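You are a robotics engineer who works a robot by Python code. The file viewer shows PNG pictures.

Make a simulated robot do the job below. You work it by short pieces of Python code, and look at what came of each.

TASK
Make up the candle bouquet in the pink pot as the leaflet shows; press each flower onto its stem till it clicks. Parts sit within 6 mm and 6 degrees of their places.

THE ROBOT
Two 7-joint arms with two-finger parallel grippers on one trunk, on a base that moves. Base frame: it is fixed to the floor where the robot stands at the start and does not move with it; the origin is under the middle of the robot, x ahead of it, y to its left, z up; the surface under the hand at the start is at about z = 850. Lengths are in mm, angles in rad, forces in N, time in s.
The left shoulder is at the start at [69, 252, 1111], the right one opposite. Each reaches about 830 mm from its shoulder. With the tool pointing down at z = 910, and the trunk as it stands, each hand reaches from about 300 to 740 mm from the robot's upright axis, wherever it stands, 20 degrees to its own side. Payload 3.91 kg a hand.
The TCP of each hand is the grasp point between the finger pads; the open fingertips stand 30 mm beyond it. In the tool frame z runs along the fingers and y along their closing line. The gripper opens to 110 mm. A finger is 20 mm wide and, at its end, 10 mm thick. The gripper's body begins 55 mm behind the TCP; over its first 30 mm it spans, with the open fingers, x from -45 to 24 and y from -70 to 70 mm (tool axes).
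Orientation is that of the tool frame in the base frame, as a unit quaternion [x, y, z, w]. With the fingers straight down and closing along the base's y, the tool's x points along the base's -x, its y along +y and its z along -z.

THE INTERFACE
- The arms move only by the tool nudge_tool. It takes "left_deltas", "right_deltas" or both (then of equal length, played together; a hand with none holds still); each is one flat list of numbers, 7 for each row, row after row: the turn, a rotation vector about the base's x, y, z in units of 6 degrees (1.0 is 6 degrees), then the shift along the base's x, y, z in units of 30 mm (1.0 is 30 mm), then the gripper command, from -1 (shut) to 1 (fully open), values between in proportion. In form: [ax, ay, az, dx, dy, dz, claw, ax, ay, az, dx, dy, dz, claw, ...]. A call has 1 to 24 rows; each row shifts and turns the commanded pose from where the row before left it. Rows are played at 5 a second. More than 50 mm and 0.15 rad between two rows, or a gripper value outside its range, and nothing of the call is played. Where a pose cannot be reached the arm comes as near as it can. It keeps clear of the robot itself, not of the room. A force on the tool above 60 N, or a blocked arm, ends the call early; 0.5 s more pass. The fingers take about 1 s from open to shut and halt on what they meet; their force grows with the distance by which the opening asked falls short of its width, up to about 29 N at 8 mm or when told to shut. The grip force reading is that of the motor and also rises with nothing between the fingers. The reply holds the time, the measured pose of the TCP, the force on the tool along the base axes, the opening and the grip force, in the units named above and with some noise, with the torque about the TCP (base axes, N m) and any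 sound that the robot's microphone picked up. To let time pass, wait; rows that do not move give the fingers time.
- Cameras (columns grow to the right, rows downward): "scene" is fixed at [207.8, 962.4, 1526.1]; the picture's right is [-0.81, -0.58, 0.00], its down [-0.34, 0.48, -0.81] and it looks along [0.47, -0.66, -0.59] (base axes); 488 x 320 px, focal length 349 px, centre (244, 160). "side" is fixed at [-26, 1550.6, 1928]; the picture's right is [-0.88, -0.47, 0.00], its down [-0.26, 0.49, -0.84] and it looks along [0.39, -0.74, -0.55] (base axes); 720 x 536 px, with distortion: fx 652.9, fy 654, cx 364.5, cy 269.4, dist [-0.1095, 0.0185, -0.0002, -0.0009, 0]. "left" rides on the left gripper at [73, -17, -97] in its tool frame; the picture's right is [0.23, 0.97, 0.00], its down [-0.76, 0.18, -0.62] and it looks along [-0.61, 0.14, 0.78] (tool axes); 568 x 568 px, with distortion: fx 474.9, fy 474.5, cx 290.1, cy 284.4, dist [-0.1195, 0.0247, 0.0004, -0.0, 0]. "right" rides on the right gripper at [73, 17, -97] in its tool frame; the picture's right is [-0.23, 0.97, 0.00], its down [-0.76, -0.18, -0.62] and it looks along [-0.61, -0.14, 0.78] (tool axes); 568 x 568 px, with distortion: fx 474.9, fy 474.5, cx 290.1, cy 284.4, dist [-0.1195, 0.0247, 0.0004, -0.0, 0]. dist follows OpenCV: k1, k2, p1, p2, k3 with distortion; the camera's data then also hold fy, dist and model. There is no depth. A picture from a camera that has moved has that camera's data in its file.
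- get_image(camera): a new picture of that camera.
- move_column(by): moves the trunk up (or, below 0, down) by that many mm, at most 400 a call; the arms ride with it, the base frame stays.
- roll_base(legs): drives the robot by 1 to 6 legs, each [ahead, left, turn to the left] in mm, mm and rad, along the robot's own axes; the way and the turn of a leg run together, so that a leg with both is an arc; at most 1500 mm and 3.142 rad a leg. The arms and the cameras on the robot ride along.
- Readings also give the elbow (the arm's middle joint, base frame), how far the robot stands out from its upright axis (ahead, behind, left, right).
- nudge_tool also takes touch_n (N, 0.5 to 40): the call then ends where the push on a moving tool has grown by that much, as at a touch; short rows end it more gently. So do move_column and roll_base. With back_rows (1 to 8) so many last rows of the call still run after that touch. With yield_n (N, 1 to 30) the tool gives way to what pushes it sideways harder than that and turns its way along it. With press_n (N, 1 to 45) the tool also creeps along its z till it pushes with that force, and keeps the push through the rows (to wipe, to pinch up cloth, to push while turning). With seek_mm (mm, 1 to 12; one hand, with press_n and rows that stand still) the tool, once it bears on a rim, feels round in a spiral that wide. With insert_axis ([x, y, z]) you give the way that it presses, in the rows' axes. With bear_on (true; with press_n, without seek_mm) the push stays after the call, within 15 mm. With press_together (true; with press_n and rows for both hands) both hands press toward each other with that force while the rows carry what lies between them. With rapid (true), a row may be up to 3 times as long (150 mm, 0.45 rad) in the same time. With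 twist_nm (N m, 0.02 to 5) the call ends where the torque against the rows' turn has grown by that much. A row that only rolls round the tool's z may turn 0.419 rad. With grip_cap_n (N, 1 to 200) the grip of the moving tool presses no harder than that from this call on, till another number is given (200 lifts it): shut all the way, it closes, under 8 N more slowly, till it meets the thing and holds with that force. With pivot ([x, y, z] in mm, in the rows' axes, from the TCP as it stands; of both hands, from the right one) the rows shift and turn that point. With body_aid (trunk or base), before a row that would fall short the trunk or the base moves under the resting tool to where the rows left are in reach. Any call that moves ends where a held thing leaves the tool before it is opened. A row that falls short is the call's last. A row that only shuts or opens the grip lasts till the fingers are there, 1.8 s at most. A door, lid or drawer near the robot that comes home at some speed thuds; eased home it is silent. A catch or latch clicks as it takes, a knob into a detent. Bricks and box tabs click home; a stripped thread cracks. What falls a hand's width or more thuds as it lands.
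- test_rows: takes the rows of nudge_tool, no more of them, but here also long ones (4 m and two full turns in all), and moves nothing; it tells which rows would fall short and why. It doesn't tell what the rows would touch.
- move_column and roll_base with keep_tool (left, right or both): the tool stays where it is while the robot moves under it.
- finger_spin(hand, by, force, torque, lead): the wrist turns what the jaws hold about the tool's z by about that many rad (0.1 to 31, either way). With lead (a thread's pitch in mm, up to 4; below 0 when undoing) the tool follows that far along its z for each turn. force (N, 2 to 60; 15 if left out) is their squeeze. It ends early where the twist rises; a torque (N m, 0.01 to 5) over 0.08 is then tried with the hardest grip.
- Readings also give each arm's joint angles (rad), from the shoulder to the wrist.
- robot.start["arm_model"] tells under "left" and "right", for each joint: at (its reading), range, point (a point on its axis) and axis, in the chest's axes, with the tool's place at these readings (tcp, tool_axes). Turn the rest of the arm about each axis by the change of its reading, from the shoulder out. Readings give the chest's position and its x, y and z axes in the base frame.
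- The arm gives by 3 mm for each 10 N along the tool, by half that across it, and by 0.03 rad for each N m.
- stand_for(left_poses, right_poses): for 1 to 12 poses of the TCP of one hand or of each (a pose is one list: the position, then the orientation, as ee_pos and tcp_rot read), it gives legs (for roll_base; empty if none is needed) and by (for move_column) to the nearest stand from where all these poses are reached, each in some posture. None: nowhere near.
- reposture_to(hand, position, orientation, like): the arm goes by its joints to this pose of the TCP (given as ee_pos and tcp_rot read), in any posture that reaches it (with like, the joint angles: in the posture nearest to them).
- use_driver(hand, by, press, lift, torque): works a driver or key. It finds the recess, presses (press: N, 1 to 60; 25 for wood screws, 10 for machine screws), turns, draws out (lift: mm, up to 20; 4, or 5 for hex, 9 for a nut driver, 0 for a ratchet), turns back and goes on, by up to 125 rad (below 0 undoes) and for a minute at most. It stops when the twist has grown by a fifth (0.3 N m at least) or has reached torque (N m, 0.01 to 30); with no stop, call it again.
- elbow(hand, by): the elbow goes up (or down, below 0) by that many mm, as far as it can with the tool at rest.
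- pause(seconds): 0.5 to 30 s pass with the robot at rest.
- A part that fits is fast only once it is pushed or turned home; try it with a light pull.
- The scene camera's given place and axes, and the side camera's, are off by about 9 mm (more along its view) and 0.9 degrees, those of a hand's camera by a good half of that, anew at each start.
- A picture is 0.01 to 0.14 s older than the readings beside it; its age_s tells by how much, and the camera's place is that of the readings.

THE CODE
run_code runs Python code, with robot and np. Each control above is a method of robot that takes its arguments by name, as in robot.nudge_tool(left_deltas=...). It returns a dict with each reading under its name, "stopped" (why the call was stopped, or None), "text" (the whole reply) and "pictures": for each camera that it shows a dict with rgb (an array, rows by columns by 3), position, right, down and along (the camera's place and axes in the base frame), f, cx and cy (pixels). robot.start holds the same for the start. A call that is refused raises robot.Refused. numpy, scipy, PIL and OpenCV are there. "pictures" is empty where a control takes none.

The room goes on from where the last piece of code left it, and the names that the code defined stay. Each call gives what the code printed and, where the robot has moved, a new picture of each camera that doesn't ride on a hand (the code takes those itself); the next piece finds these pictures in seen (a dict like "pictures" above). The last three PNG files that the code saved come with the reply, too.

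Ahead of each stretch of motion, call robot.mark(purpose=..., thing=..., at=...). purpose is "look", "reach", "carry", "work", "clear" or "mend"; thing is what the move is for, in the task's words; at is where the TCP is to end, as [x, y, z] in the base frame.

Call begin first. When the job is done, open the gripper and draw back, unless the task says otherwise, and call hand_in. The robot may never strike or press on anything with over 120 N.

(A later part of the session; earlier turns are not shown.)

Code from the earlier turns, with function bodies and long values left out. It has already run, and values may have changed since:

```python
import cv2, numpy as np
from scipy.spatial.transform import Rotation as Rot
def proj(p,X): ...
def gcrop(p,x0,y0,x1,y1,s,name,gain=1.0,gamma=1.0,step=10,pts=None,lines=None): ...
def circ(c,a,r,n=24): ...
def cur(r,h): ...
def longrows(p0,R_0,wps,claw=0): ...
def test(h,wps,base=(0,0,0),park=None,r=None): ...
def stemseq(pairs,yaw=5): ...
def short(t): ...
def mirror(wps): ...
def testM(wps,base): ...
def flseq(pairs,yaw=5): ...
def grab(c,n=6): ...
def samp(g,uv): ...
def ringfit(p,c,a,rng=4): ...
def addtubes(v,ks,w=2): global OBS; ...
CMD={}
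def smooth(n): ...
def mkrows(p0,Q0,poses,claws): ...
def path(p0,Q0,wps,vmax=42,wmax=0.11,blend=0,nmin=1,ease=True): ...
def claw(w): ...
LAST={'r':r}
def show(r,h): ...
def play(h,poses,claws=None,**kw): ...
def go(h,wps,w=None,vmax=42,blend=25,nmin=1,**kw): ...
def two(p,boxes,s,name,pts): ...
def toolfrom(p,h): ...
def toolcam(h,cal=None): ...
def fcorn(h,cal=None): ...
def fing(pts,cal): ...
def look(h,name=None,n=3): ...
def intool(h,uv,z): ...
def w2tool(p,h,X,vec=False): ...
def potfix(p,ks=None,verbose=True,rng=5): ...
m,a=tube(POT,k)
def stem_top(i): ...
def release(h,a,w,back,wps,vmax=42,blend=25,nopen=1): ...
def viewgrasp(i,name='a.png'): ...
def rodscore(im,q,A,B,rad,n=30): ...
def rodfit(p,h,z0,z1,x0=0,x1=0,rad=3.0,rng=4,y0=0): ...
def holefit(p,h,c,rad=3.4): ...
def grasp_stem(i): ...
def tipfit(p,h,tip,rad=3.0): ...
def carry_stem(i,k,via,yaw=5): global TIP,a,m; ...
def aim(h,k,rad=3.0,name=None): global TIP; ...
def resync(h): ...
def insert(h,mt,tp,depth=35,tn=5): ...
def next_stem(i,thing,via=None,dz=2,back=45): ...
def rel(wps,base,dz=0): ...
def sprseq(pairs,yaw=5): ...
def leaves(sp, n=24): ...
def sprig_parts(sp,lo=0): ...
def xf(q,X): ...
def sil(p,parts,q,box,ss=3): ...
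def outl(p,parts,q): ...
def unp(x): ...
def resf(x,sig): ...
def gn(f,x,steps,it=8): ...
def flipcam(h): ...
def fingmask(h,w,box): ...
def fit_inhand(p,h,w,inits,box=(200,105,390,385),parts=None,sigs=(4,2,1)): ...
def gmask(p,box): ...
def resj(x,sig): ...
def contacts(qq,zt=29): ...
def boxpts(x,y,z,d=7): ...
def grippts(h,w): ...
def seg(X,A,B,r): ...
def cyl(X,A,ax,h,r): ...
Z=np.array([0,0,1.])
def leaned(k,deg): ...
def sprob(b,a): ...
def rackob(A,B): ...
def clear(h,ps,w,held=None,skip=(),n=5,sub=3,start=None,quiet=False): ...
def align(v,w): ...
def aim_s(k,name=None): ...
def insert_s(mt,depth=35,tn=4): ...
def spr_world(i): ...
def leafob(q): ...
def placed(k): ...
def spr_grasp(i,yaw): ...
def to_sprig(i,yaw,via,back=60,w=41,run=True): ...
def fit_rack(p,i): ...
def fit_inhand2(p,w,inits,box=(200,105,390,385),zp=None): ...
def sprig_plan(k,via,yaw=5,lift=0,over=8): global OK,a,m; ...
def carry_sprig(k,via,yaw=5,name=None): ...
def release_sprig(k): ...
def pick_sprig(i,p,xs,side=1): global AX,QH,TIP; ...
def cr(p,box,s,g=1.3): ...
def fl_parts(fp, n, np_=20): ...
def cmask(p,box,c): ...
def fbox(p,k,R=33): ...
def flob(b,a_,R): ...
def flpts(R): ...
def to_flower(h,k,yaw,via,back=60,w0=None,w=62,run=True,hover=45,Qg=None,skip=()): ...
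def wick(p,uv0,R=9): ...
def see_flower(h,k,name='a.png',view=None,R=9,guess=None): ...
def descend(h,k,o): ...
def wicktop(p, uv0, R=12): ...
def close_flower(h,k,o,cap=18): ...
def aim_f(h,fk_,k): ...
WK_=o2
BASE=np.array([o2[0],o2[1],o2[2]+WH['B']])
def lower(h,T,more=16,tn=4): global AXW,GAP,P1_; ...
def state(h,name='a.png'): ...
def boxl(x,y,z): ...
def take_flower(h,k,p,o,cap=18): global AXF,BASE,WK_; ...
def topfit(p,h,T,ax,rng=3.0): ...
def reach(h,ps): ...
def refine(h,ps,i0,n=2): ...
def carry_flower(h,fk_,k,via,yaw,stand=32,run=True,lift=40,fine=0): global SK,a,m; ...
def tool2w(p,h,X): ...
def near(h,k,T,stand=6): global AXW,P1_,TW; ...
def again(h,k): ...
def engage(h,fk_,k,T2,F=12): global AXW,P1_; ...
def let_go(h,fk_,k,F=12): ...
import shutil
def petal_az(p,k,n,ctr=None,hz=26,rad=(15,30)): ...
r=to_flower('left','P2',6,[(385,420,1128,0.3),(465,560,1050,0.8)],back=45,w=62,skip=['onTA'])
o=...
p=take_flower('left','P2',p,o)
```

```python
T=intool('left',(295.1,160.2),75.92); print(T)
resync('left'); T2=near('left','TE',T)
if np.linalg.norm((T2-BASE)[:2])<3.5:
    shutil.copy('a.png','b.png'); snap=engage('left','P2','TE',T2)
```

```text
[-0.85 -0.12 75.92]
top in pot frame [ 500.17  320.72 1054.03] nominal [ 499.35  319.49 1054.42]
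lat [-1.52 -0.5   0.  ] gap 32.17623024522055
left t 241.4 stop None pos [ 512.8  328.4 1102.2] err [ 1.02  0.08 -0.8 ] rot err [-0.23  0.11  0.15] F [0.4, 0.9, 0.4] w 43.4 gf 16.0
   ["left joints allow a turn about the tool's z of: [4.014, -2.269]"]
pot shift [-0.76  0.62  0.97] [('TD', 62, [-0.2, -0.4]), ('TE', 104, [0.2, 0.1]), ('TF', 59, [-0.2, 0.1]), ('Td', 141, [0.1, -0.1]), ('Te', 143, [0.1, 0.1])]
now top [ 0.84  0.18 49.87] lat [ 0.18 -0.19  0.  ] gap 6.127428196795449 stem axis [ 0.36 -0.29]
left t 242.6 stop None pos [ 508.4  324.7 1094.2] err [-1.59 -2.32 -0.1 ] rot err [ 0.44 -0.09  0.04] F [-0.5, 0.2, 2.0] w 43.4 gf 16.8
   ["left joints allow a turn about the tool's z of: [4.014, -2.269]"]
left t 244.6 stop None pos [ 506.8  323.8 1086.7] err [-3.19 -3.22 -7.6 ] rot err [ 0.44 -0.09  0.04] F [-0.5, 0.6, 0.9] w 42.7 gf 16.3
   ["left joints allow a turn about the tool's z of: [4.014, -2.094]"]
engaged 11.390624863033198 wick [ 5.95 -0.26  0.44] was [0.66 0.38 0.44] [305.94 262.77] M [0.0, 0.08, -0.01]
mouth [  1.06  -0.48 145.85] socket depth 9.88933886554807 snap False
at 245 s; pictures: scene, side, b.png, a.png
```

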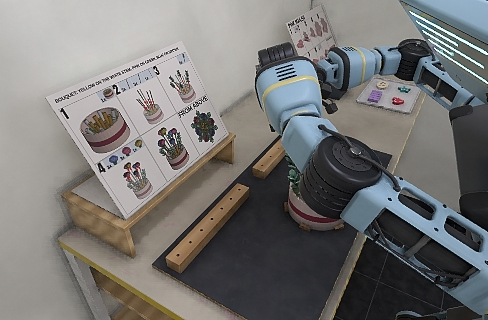

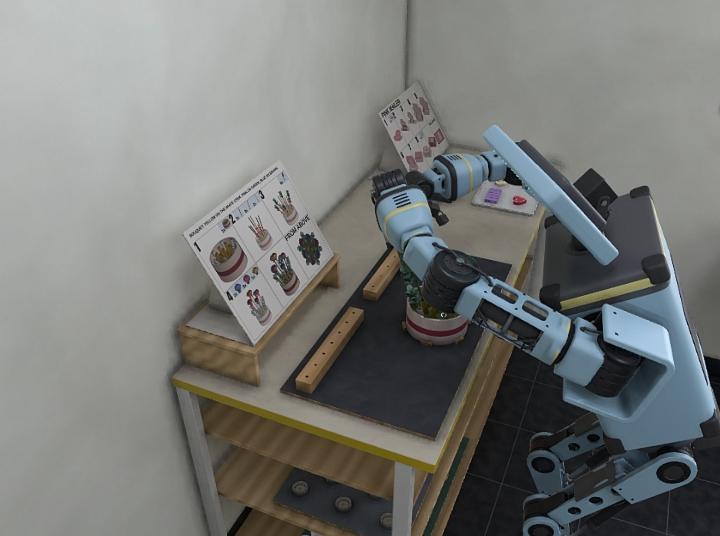

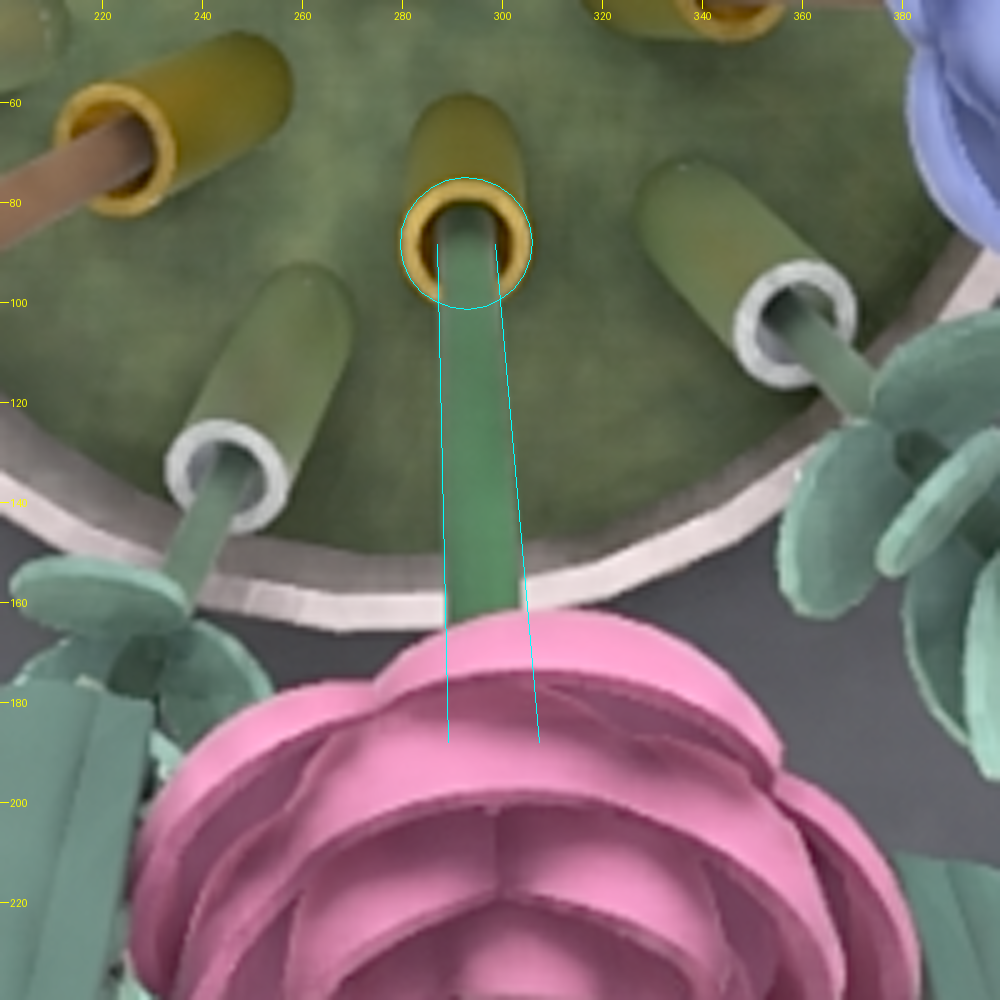

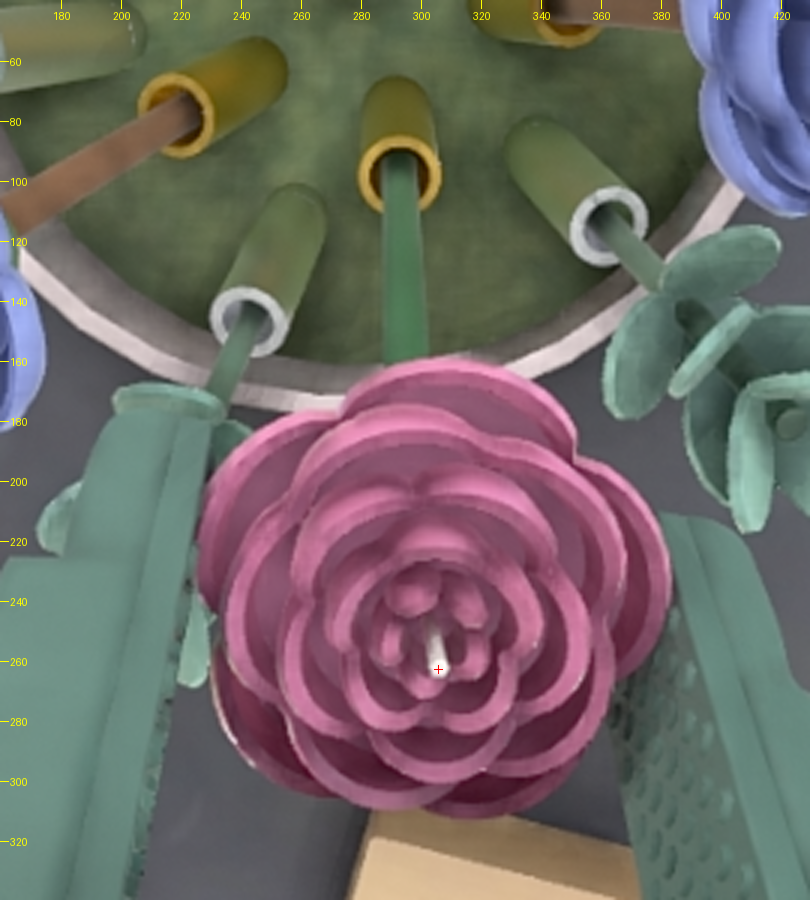

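```python
print(LAST['r']['text'])
pg=p; pn=look('left',None,10)
gcrop(pg,215,145,395,320,6,'a.png',1.5,.8,step=10)
gcrop(pn,215,145,395,320,6,'b.png',1.5,.8,step=10)
gcrop(pn,0,0,568,568,2,'c.png',1.3,.8,step=20)
```

```text
time: 244.6
left_ee_pos: [506.8, 323.8, 1086.7]
left_tcp_rot: [-0.054, 0.989, -0.068, -0.116]
left_wrist_force: [-0.5, 0.6, 0.9]
left_mean force: [1.45, 0.9, 6.7]
left_moment: [0.0, 0.08, -0.01]
left_grip_width: 42.7
left_finger_force: 16.3
left_joint angles: [2.36, -0.089, -1.517, 0.918, 2.054, -1.803, 0.976]
left_elbow: [323.1, 548.0, 1200.9]
right_ee_pos: [597.4, 78.3, 948.6]
right_tcp_rot: [-0.043, 0.999, 0.002, -0.002]
right_wrist_force: [-0.7, -0.3, -0.4]
right_mean force: [-0.03, -0.05, 0.21]
right_moment: [-0.02, 0.01, -0.03]
right_grip_width: 62.4
right_finger_force: 0.1
right_joint angles: [2.353, 0.906, -1.885, 1.609, 1.744, -1.471, 0.806]
right_elbow: [383.7, -143.1, 1164.6]
left joints allow a turn about the tool's z of: [4.014, -2.094]
trunk travel left (down, up): [-375.0, 140.0]
robot x, y, heading: [-8.5, 275.7, 0.229]
stands out: [621.0, 299.0, 312.0, 571.0]
chest position: [41.3, 286.7, 1120.7]
chest axes: [[0.8528, 0.1959, -0.4841], [-0.2239, 0.9746, 0.0], [0.4718, 0.1084, 0.875]]
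at 245 s; pictures: a.png, b.png, c.png
```

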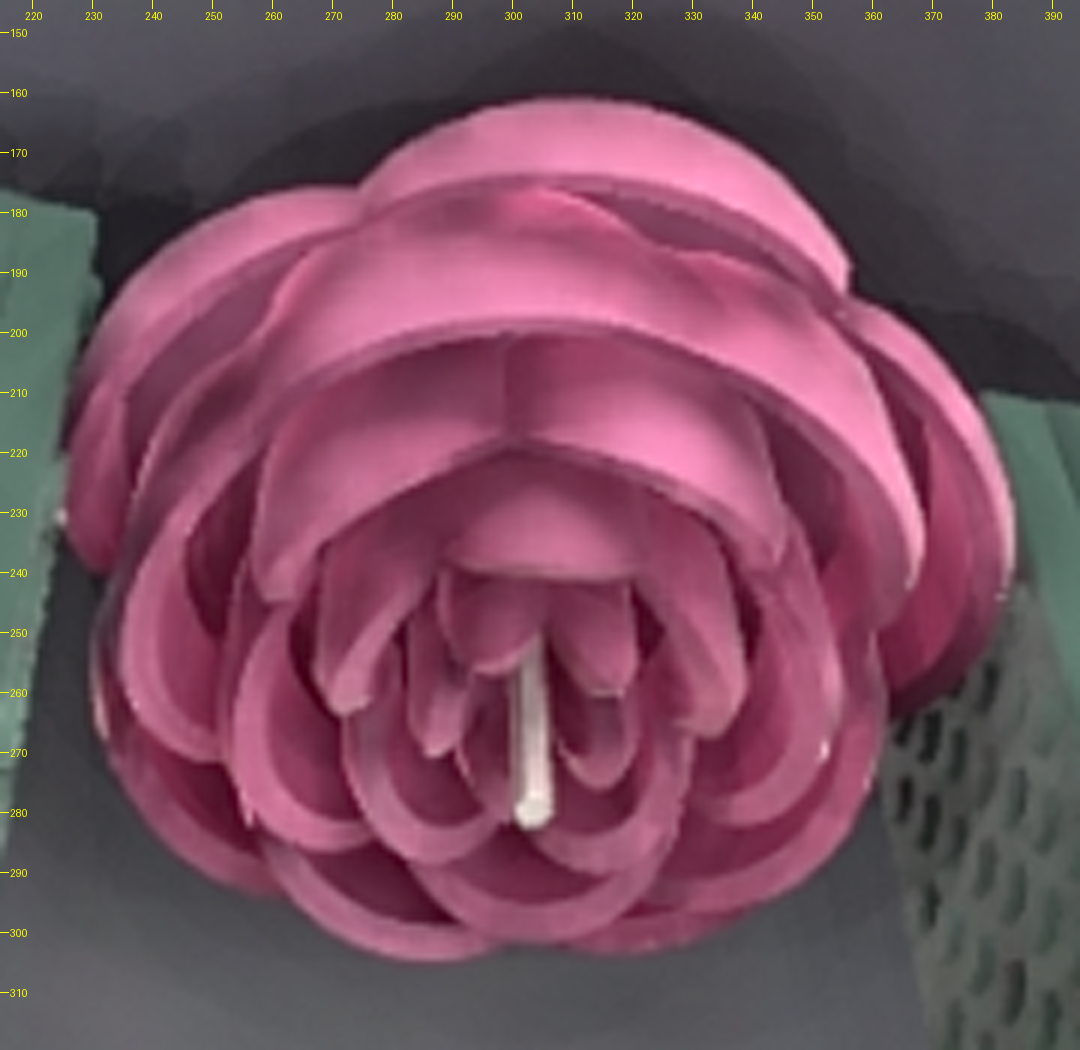

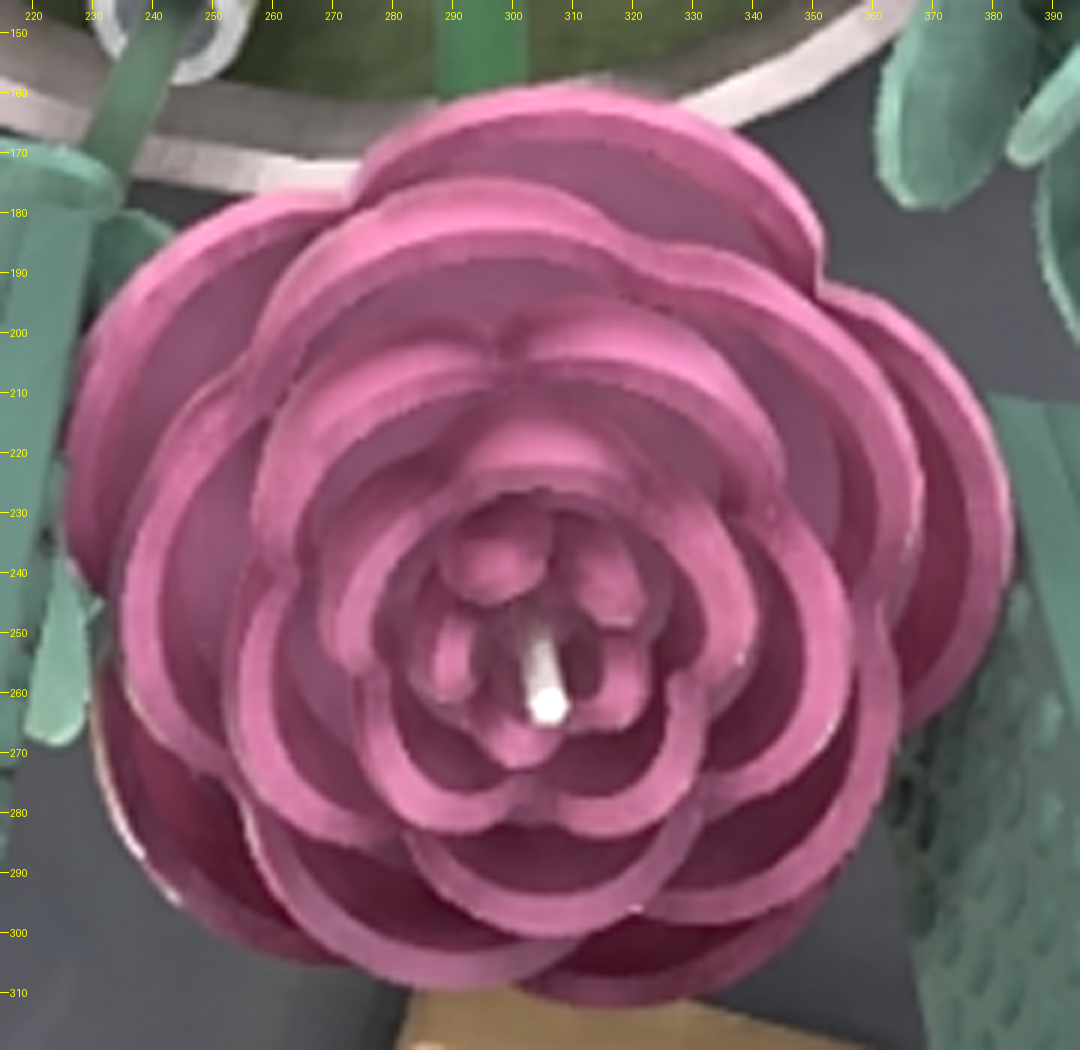

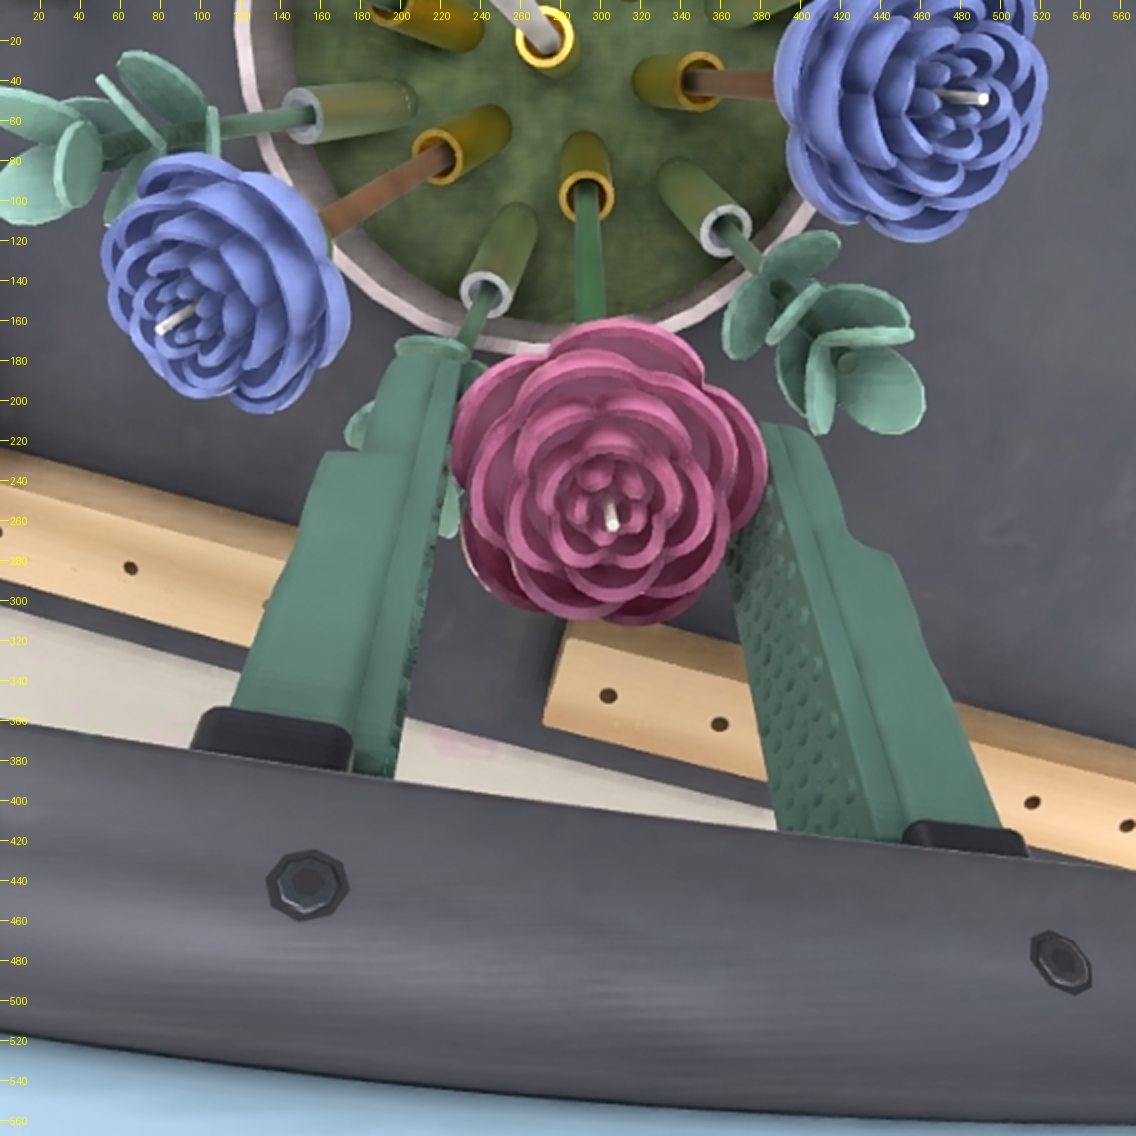

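```python
from scipy.optimize import least_squares
q=toolcam('left'); cv=lambda X:np.array(X,float)/6+np.array([215,145])+0.5/6-0.5
A={2:[(445,565),(640,575),(690,720),(520,820),(370,705)],3:[(512,440),(760,570),(685,800),(385,835),(285,600)],4:[None,(875,630),(635,900),(230,765),(255,425)]}
B={2:[(445,497),(645,497),(690,675),(530,795),(365,675)],3:[(505,370),(755,510),(700,790),(400,835),(280,570)],4:[(635,270),(880,610),(610,915),(230,780),(255,400)]}
BASE0=BASE.copy(); WK0=WK_.copy()
def mod(x,ring):
    r,z,ph=x; th=ph+np.arange(5)*2*np.pi/5
    return np.c_[r*np.cos(th),r*np.sin(th),-z*np.ones(5)]
def res(x):
    R=Rot.from_rotvec(x[:3]); b=x[3:6]; out=[]
    for j,k in enumerate((2,3,4)):
        X=mod(x[6+3*j:9+3*j],k)
        ua=proj(q,BASE0+X); ub=proj(q,b+R.apply(X))
        for i in range(5):
            if A[k][i]: out+=list(ua[i]-cv(A[k][i]))
            if B[k][i]: out+=list(ub[i]-cv(B[k][i]))
    out+=list(3*(proj(q,b+R.apply([0,0,-43.3]))[0]-cv((548,706))))
    out+=[ (b+R.apply([0,0,-24]))[1]*0-0, x[0]*20, x[2]*20]
    return np.array(out)
x0=np.r_[0,-0.3,0,-8,0,40, 8,35,-0.7, 12,32,-0.2, 18,28,0.1]
s=least_squares(res,x0,loss='soft_l1'); x=s.x; print(np.degrees(x[:3]),x[3:6],x[6:].reshape(3,3),np.abs(s.fun).mean())
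J=s.jac; print('sd',np.sqrt(np.diag(np.linalg.inv(J.T@J)))[:6]*np.r_[57.3,57.3,57.3,1,1,1])
Rn=Rot.from_rotvec(x[:3]); bn=x[3:6]; print('axis',Rn.apply(Z),'wick',bn+Rn.apply([0,0,-43.3]))
# fixed point of the rotation in the xz plane
Mx=Rn.as_matrix(); print('pivot',np.linalg.lstsq((np.eye(3)-Mx)[np.ix_([0,2],[0,2])],(bn-Mx@BASE0)[[0,2]],rcond=None)[0])
d,_=potfix(pn); M=w2tool(pn,'left',m+d); Tn=w2tool(pn,'left',TW+d); print('mouth',M,'undisturbed top',Tn)
sa=(M-Tn)/np.linalg.norm(M-Tn)
gcrop(pn,240,60,350,190,8,'a.png',1.4,.75,step=10,lines=[proj(q,[Tn+s_,M+s_]) for s_ in ([.7,3,0],[-.7,-3,0])]+[proj(q,circ(M,sa,7))])
gcrop(pn,215,145,395,320,6,'b.png',1.5,.8,step=10,pts=np.vstack([proj(q,bn+Rn.apply(mod(x[6+3*j:9+3*j],0))) for j in range(3)]),lines=[proj(q,circ(bn,Rn.apply(Z),7.5))])
```

```text
[ -1.43 -16.37  -1.16] [-6.16  0.94 42.14] [[ 7.63 33.82 -0.79]
 [11.58 31.81 -0.31]
 [16.41 29.12  0.16]] 1.0243949018617742
sd [0.61 0.74 0.85 0.91 0.46 1.38]
axis [-0.28  0.03  0.96] wick [ 6.03 -0.25  0.6 ]
pivot [ 2.78 19.17]
pot shift [-0.71 -1.09 -0.92] [('T0', 198, [-0.1, -0.2]), ('TD', 64, [-0.0, -0.1]), ('TE', 101, [0.1, 0.6]), ('Td', 134, [0.2, -0.0]), ('Te', 145, [-0.1, 0.5])]
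mouth [  1.05  -0.48 145.88] undisturbed top [ 0.01  1.36 33.89]
at 245 s; pictures: a.png, b.png
```

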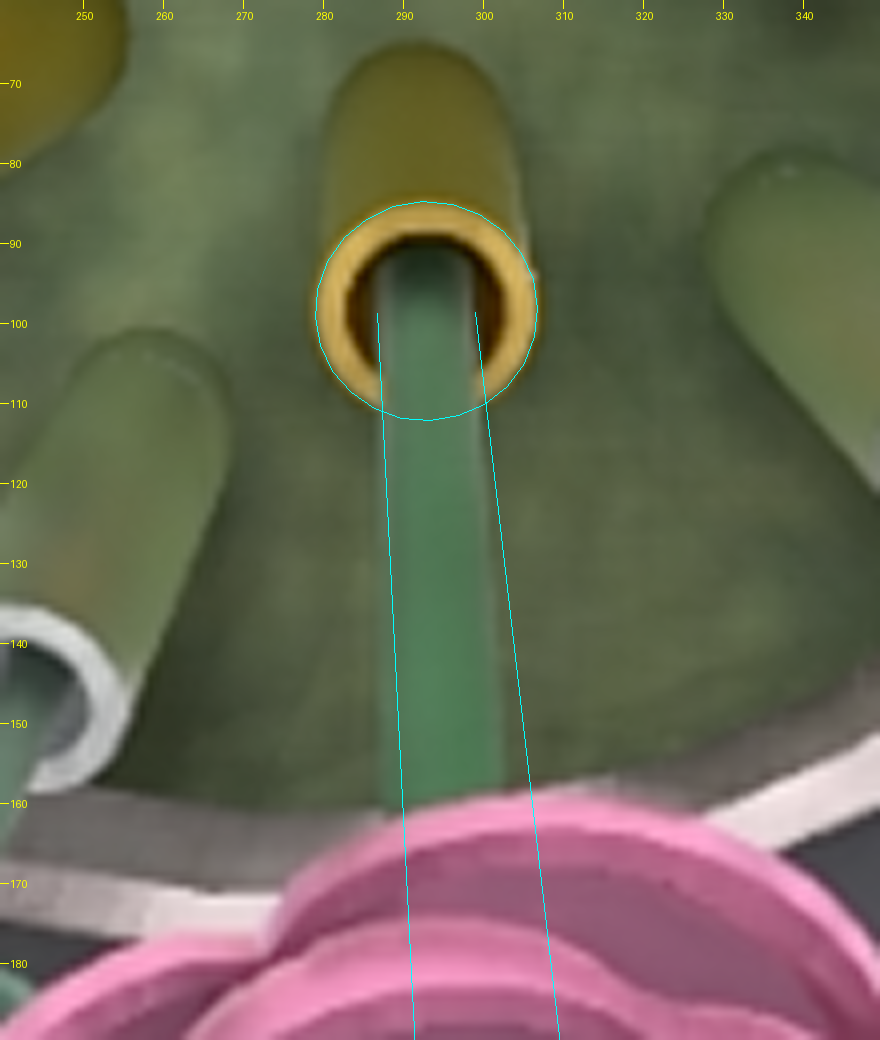

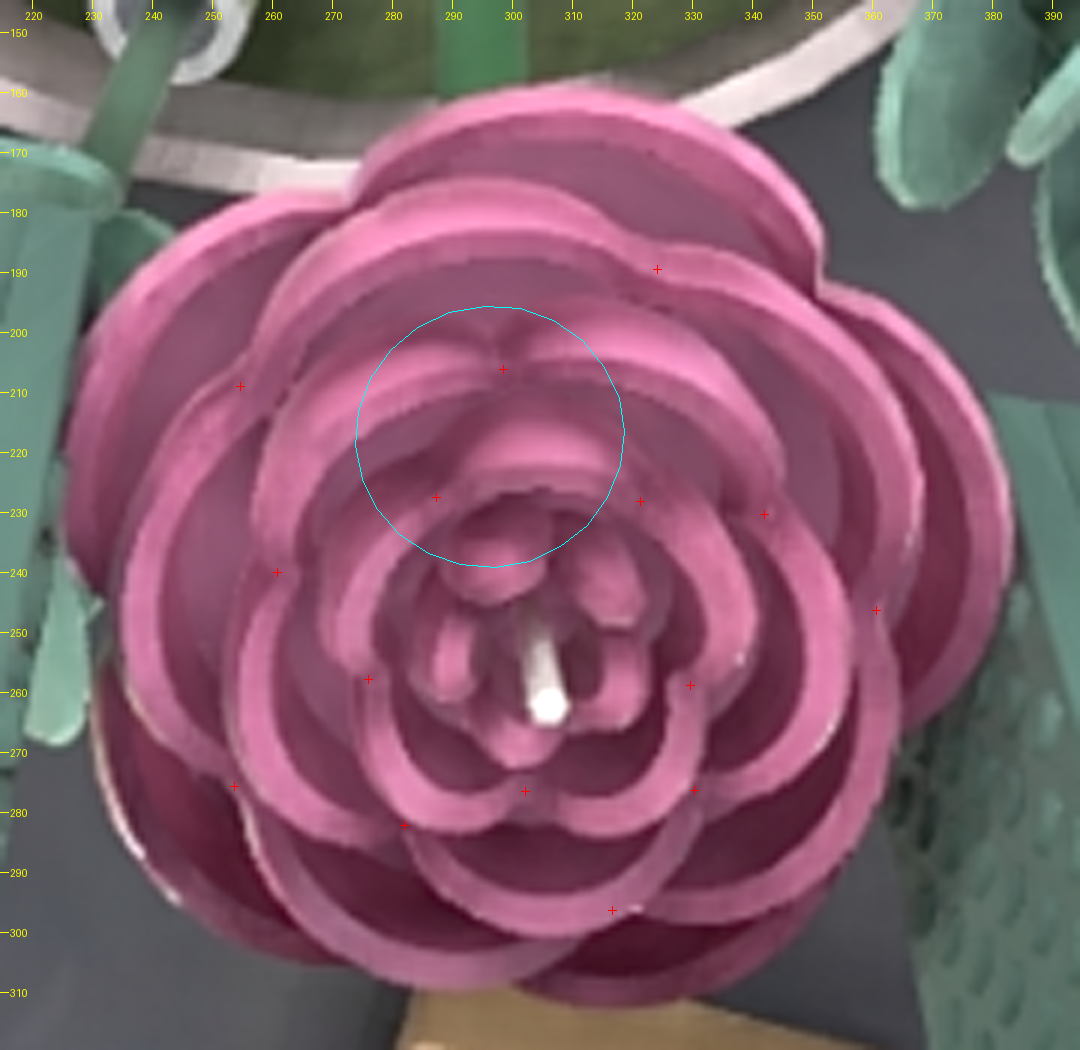

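```python
pn=look('left',None,24); im=pn['fl']
rows=[]
for v in range(114,158,3):
    prof=im[v-1:v+2,275:315].mean(0); s_=prof[:,1]-prof[:,0]
    u=np.arange(275,315); top=np.median(s_[(u>290)&(u<299)]); bl=np.median(s_[u<283]); br=np.median(s_[u>307])
    f=np.interp(np.arange(275,314,.02),u,s_); uu=np.arange(275,314,.02)
    tl=s_[(u>=289)&(u<=291)].mean(); tr=s_[(u>=296+(v-114)/15)&(u<=298+(v-114)/15)].mean()
    l=uu[np.nonzero(f>(tl+bl)/2)[0].min()]; r_=uu[np.nonzero(f>(tr+br)/2)[0].max()]
    rows.append((v,l,r_)); 
rows=np.array(rows); print(np.c_[rows,rows[:,2]-rows[:,1]])
d,_=potfix(pn); M=w2tool(pn,'left',m+d); print(M)
def edges(top,R=3):
    ax=(top-M)/np.linalg.norm(top-M); P=M+np.outer(np.linspace(0,112,60),ax); n=np.cross(ax,M-q['position']); n/=np.linalg.norm(n)
    e=[proj(q,P+sg*R*n) for sg in (1,-1)]; e.sort(key=lambda z:z[0,0]); return [np.interp(rows[:,0],z[:,1],z[:,0]) for z in e]
for tx in (-5,0,6.5):
    e=edges(np.array([tx,0,33.9])); print(tx,(e[1]-e[0])[[0,7,-1]],((e[1]+e[0])/2)[[0,7,-1]])
print(((rows[:,1]+rows[:,2])/2)[[0,7,-1]])
ps_=look('side',None,16); c=proj(ps_,tool2w(pn,'left',np.array([0,0,40.])))[0].astype(int); print(c)
gcrop(ps_,c[0]-45,c[1]-45,c[0]+45,c[1]+55,10,'a.png',1.6,.7,step=10,pts=[c])
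pc=look('scene',None,16); c=proj(pc,tool2w(pn,'left',np.array([0,0,40.])))[0].astype(int); print(c)
gcrop(pc,c[0]-45,c[1]-45,c[0]+45,c[1]+55,10,'b.png',1.6,.7,step=10,pts=[c])
gcrop(pn,270,80,320,170,12,'c.png',1.8,.8,step=5)
```

```text
[[114.   287.64 299.2   11.56]
 [117.   287.68 299.36  11.68]
 [120.   287.54 299.5   11.96]
 [123.   287.54 299.72  12.18]
 [126.   287.58 299.92  12.34]
 [129.   287.54 300.18  12.64]
 [132.   287.58 300.42  12.84]
 [135.   287.62 300.46  12.84]
 [138.   287.66 300.72  13.06]
 [141.   287.64 300.96  13.32]
 [144.   287.62 301.34  13.72]
 [147.   287.62 301.54  13.92]
 [150.   287.64 301.72  14.08]
 [153.   287.68 301.86  14.18]
 [156.   287.68 302.28  14.6 ]]
pot shift [-0.7  -1.08 -0.92] [('T0', 202, [-0.1, -0.2]), ('TD', 66, [-0.0, -0.1]), ('TE', 103, [0.1, 0.6]), ('Td', 137, [0.2, -0.0]), ('Te', 148, [-0.1, 0.6])]
[  1.05  -0.48 145.87]
-5 [12.78 13.92 15.06] [293.12 293.43 293.73]
0 [12.94 14.28 15.6 ] [293.64 294.65 295.65]
6.5 [13.26 14.95 16.64] [294.58 296.85 299.1 ]
[293.42 294.04 294.98]
[413 266]
[298 151]
at 245 s; pictures: a.png, b.png, c.png
```

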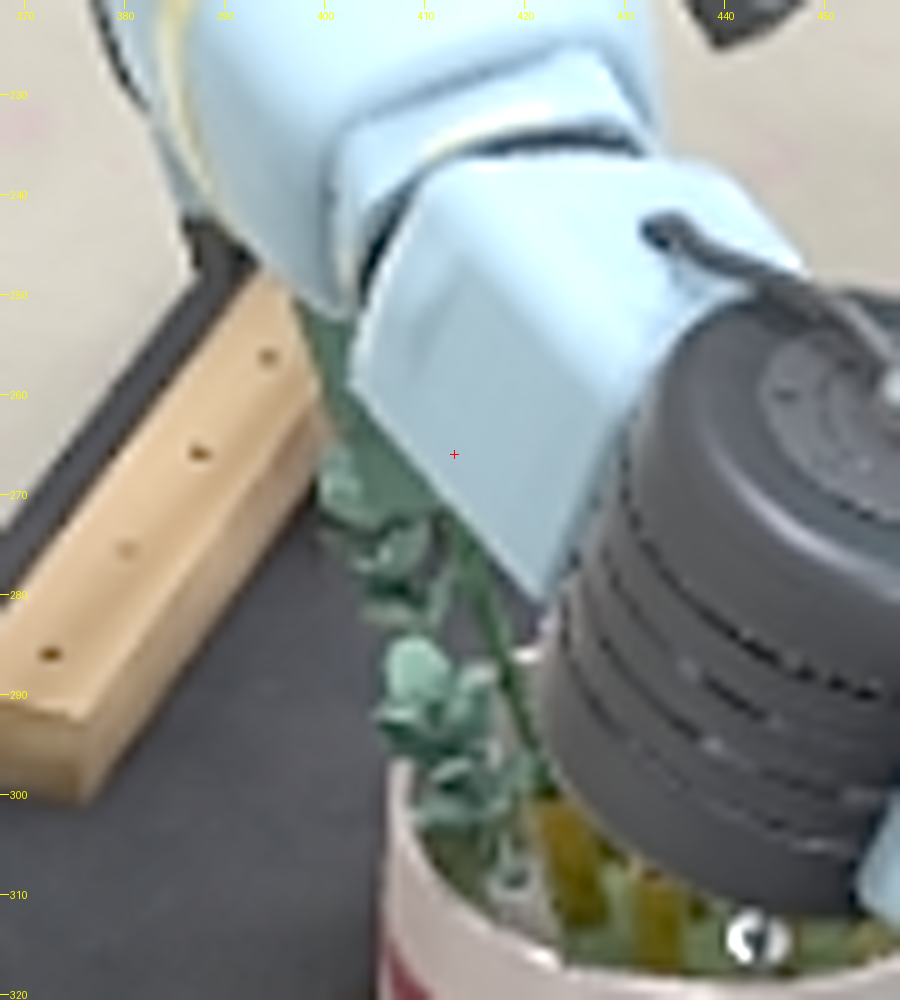

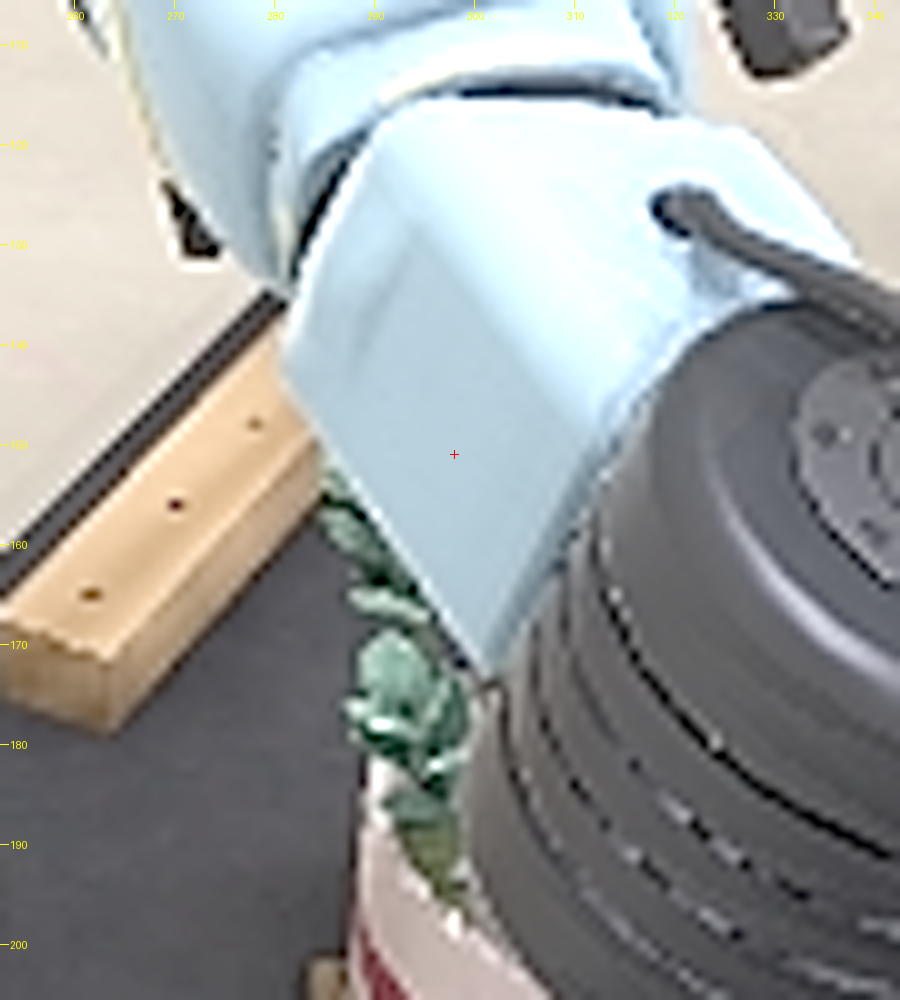

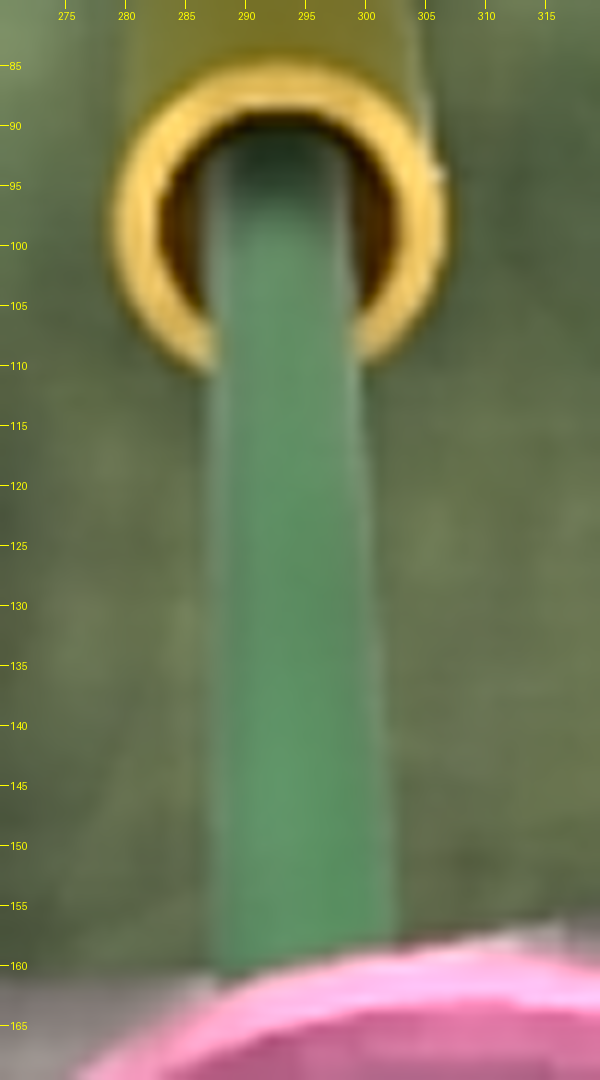

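```python
ps_=look('side',None,40)
Lw=[]
for tx in (-6,0,6.5):
    top=tool2w(pn,'left',np.array([tx,0,33.9]))-d; Lw.append(proj(ps_,[top,m]))
print(Lw)
im=ps_['fl']
for v in range(272,299,2):
    uc=np.interp(v,Lw[1][:,1],Lw[1][:,0]); x0=int(round(uc))-4; s_=im[v,x0:x0+9]; g=s_[:,1]-0.5*(s_[:,0]+s_[:,2])
    print(v,[round(float(np.interp(v,L[:,1],L[:,0])),2) for L in Lw],x0,np.round(g).astype(int),np.round(s_.mean(1)).astype(int))
gcrop(ps_,400,262,435,312,20,'a.png',1.8,.7,step=5,lines=Lw)
gcrop(ps_,400,262,435,312,20,'b.png',1.8,.7,step=5)
```

```text
[array([[410.33, 264.78],
       [423.13, 299.69]]), array([[412.61, 264.78],
       [423.13, 299.69]]), array([[415.08, 264.78],
       [423.13, 299.69]])]
272 [412.98, 414.78, 416.74] 411 [7 7 9 8 7 6 5 5 5] [ 24  25  48 102 104 102 104 102 101]
274 [413.71, 415.39, 417.2] 411 [ 4  5 10 12 10  7  5  5  5] [ 19  21  35  33  60  97 105 100 100]
276 [414.45, 415.99, 417.67] 412 [ 4  9 13 12  8  4  4  5  5] [ 26  37  27  33  41  75 109 101  98]
278 [415.18, 416.59, 418.13] 413 [ 9 12 13 10  4  2  3  4  4] [ 46  40  37  35  27  34  85 107  99]
280 [415.91, 417.19, 418.59] 413 [ 7  7 10 10  6  2  0  1  2] [32 34 30 28 40 32 32 50 83]
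282 [416.65, 417.8, 419.05] 414 [ 1  5  9 10  6  1 -1 -2 -2] [37 29 24 38 42 37 38 35 56]
284 [417.38, 418.4, 419.51] 414 [-1  2  8 13 12  5  0 -2 -2] [41 40 29 28 52 36 34 33 73]
286 [418.11, 419.0, 419.97] 415 [ 2  5 10 12  7  1 -1  0  0] [ 38  36  27  37  86 142 125  78  56]
288 [418.84, 419.61, 420.43] 416 [ 7  7 10 10  6  2  1  0  0] [101  69  17  29  45  63  60  49  43]
290 [419.58, 420.21, 420.89] 416 [10  8  8 10  9  5  1  0  0] [40 57 34 23 38 55 51 44 41]
292 [420.31, 420.81, 421.36] 417 [7 5 7 9 6 2 0 0 0] [62 63 32 25 49 47 40 39 37]
294 [421.04, 421.41, 421.82] 417 [5 3 4 7 6 3 1 0 0] [59 59 48 22 34 43 38 37 35]
296 [421.78, 422.02, 422.28] 418 [ 4  7  9 10  7  3  1  0  0] [57 48 52 36 47 40 34 35 34]
298 [422.51, 422.62, 422.74] 419 [10 12 12 10  6  2  0  0  0] [51 53 31 22 53 39 33 34 34]
at 245 s; pictures: a.png, b.png
```

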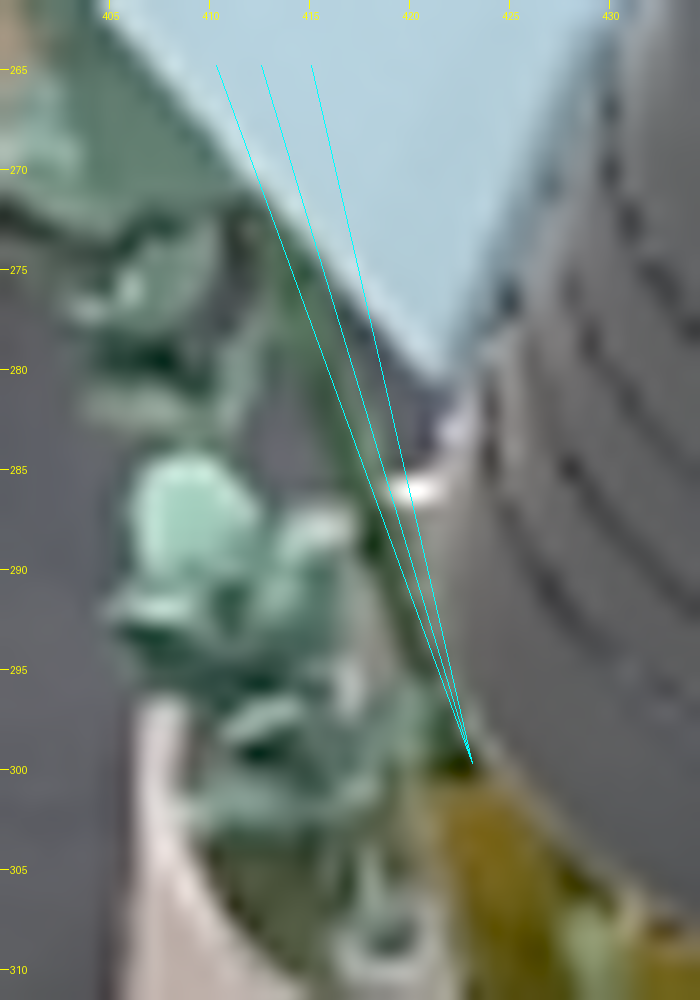

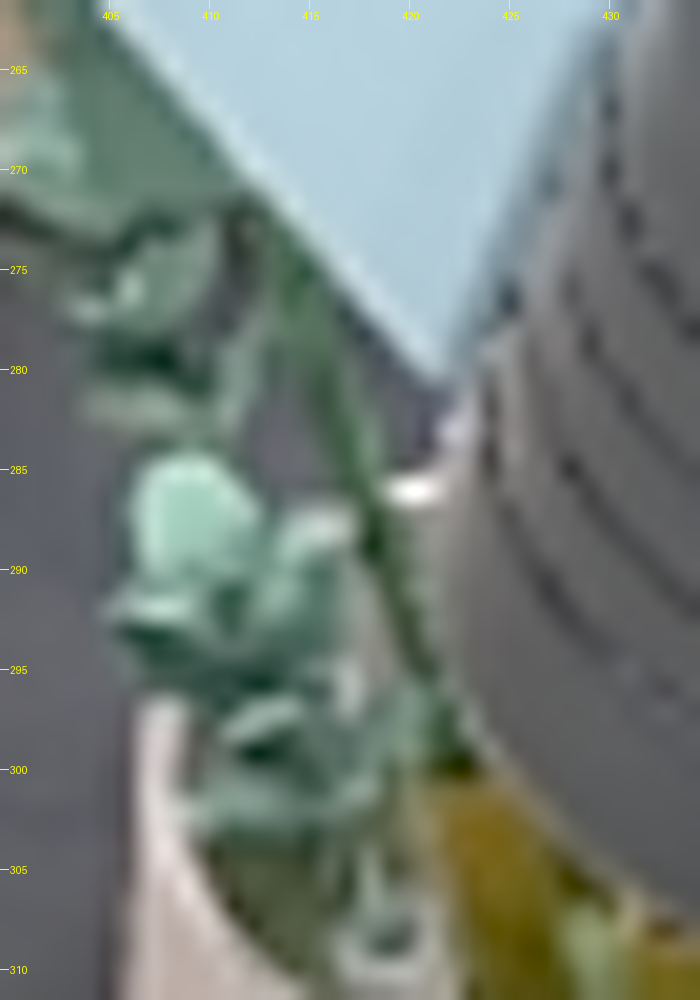

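```python
def stemline(pp):
    im=pp['fl']; rows=[]
    d,_=potfix(pp,verbose=False); M=w2tool(pp,'left',m+d); u0,v0=proj(q,M)[0]
    for v in range(int(v0)+17,157,3):
        prof=im[v-1:v+2,270:325].mean(0); s_=prof[:,1]-prof[:,0]; u=np.arange(270,325)
        th=(np.percentile(s_,92)+np.percentile(s_,30))/2; uu=np.arange(270,324,.02); f=np.interp(uu,u,s_); i=np.nonzero(f>th)[0]
        rows.append((v,uu[i.min()],uu[i.max()]))
    rows=np.array(rows); c=np.polyfit(rows[:,0],(rows[:,1]+rows[:,2])/2,1)
    ys=[]
    for tx in (-5,-2,1,6.5):
        f=lambda ty:np.interp(156,*proj(q,np.linspace(M,[tx,ty,M[2]-112],30))[:,::-1].T)-np.polyval(c,156)
        ys.append(round(-f(0)/(f(1)-f(0)),2))
    print('mouth',M,'line at mouth',np.polyval(c,v0),u0,'at156',np.polyval(c,156),'top y for x=-5,-2,1,6.5',ys)
    return M
stemline(pn)
P,Q=CMD['left']; dd=Q.apply([2,-2.2,0])
robot.mark(purpose="mend",thing="pink flower",at=list(P+dd))
r=play('left',[(P+dd*.5,Q),(P+dd,Q),(P+dd,Q),(P+dd,Q)]); print([l for l in r['text'].split('\n') if 'left_mean' in l or 'left_moment' in l])
pn2=look('left',None,16); stemline(pn2)
print('wick',wicktop(pn,np.array([306,263.])),wicktop(pn2,np.array([306,263.])))
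gcrop(pn2,200,50,420,320,4,'a.png',1.4,.75,step=20)
```

```text
mouth [  1.05  -0.48 145.87] line at mouth 292.776944177993 292.89084657006924 at156 294.9154505494279 top y for x=-5,-2,1,6.5 [np.float64(0.88), np.float64(0.07), np.float64(-0.75), np.float64(-2.27)]
left t 245.6 stop None pos [ 505.1  321.6 1087.2] err [-0.03  0.14 -0.26] rot err [ 0.55 -0.09  0.03] F [0.1, -0.2, -0.1] w 42.7 gf 16.5
   ["left joints allow a turn about the tool's z of: [4.014, -2.094]"]
['left_mean force: [-0.22, 0.3, 1.2]', 'left_moment: [0.0, 0.04, -0.01]']
mouth [ -0.29   1.68 144.94] line at mouth 295.3951892443864 296.501908767232 at156 296.5912454212213 top y for x=-5,-2,1,6.5 [np.float64(0.62), np.float64(-0.1), np.float64(-0.82), np.float64(-2.17)]
wick [305.97 262.22] [305.93 262.22]
at 246 s; pictures: scene, side, a.png
```

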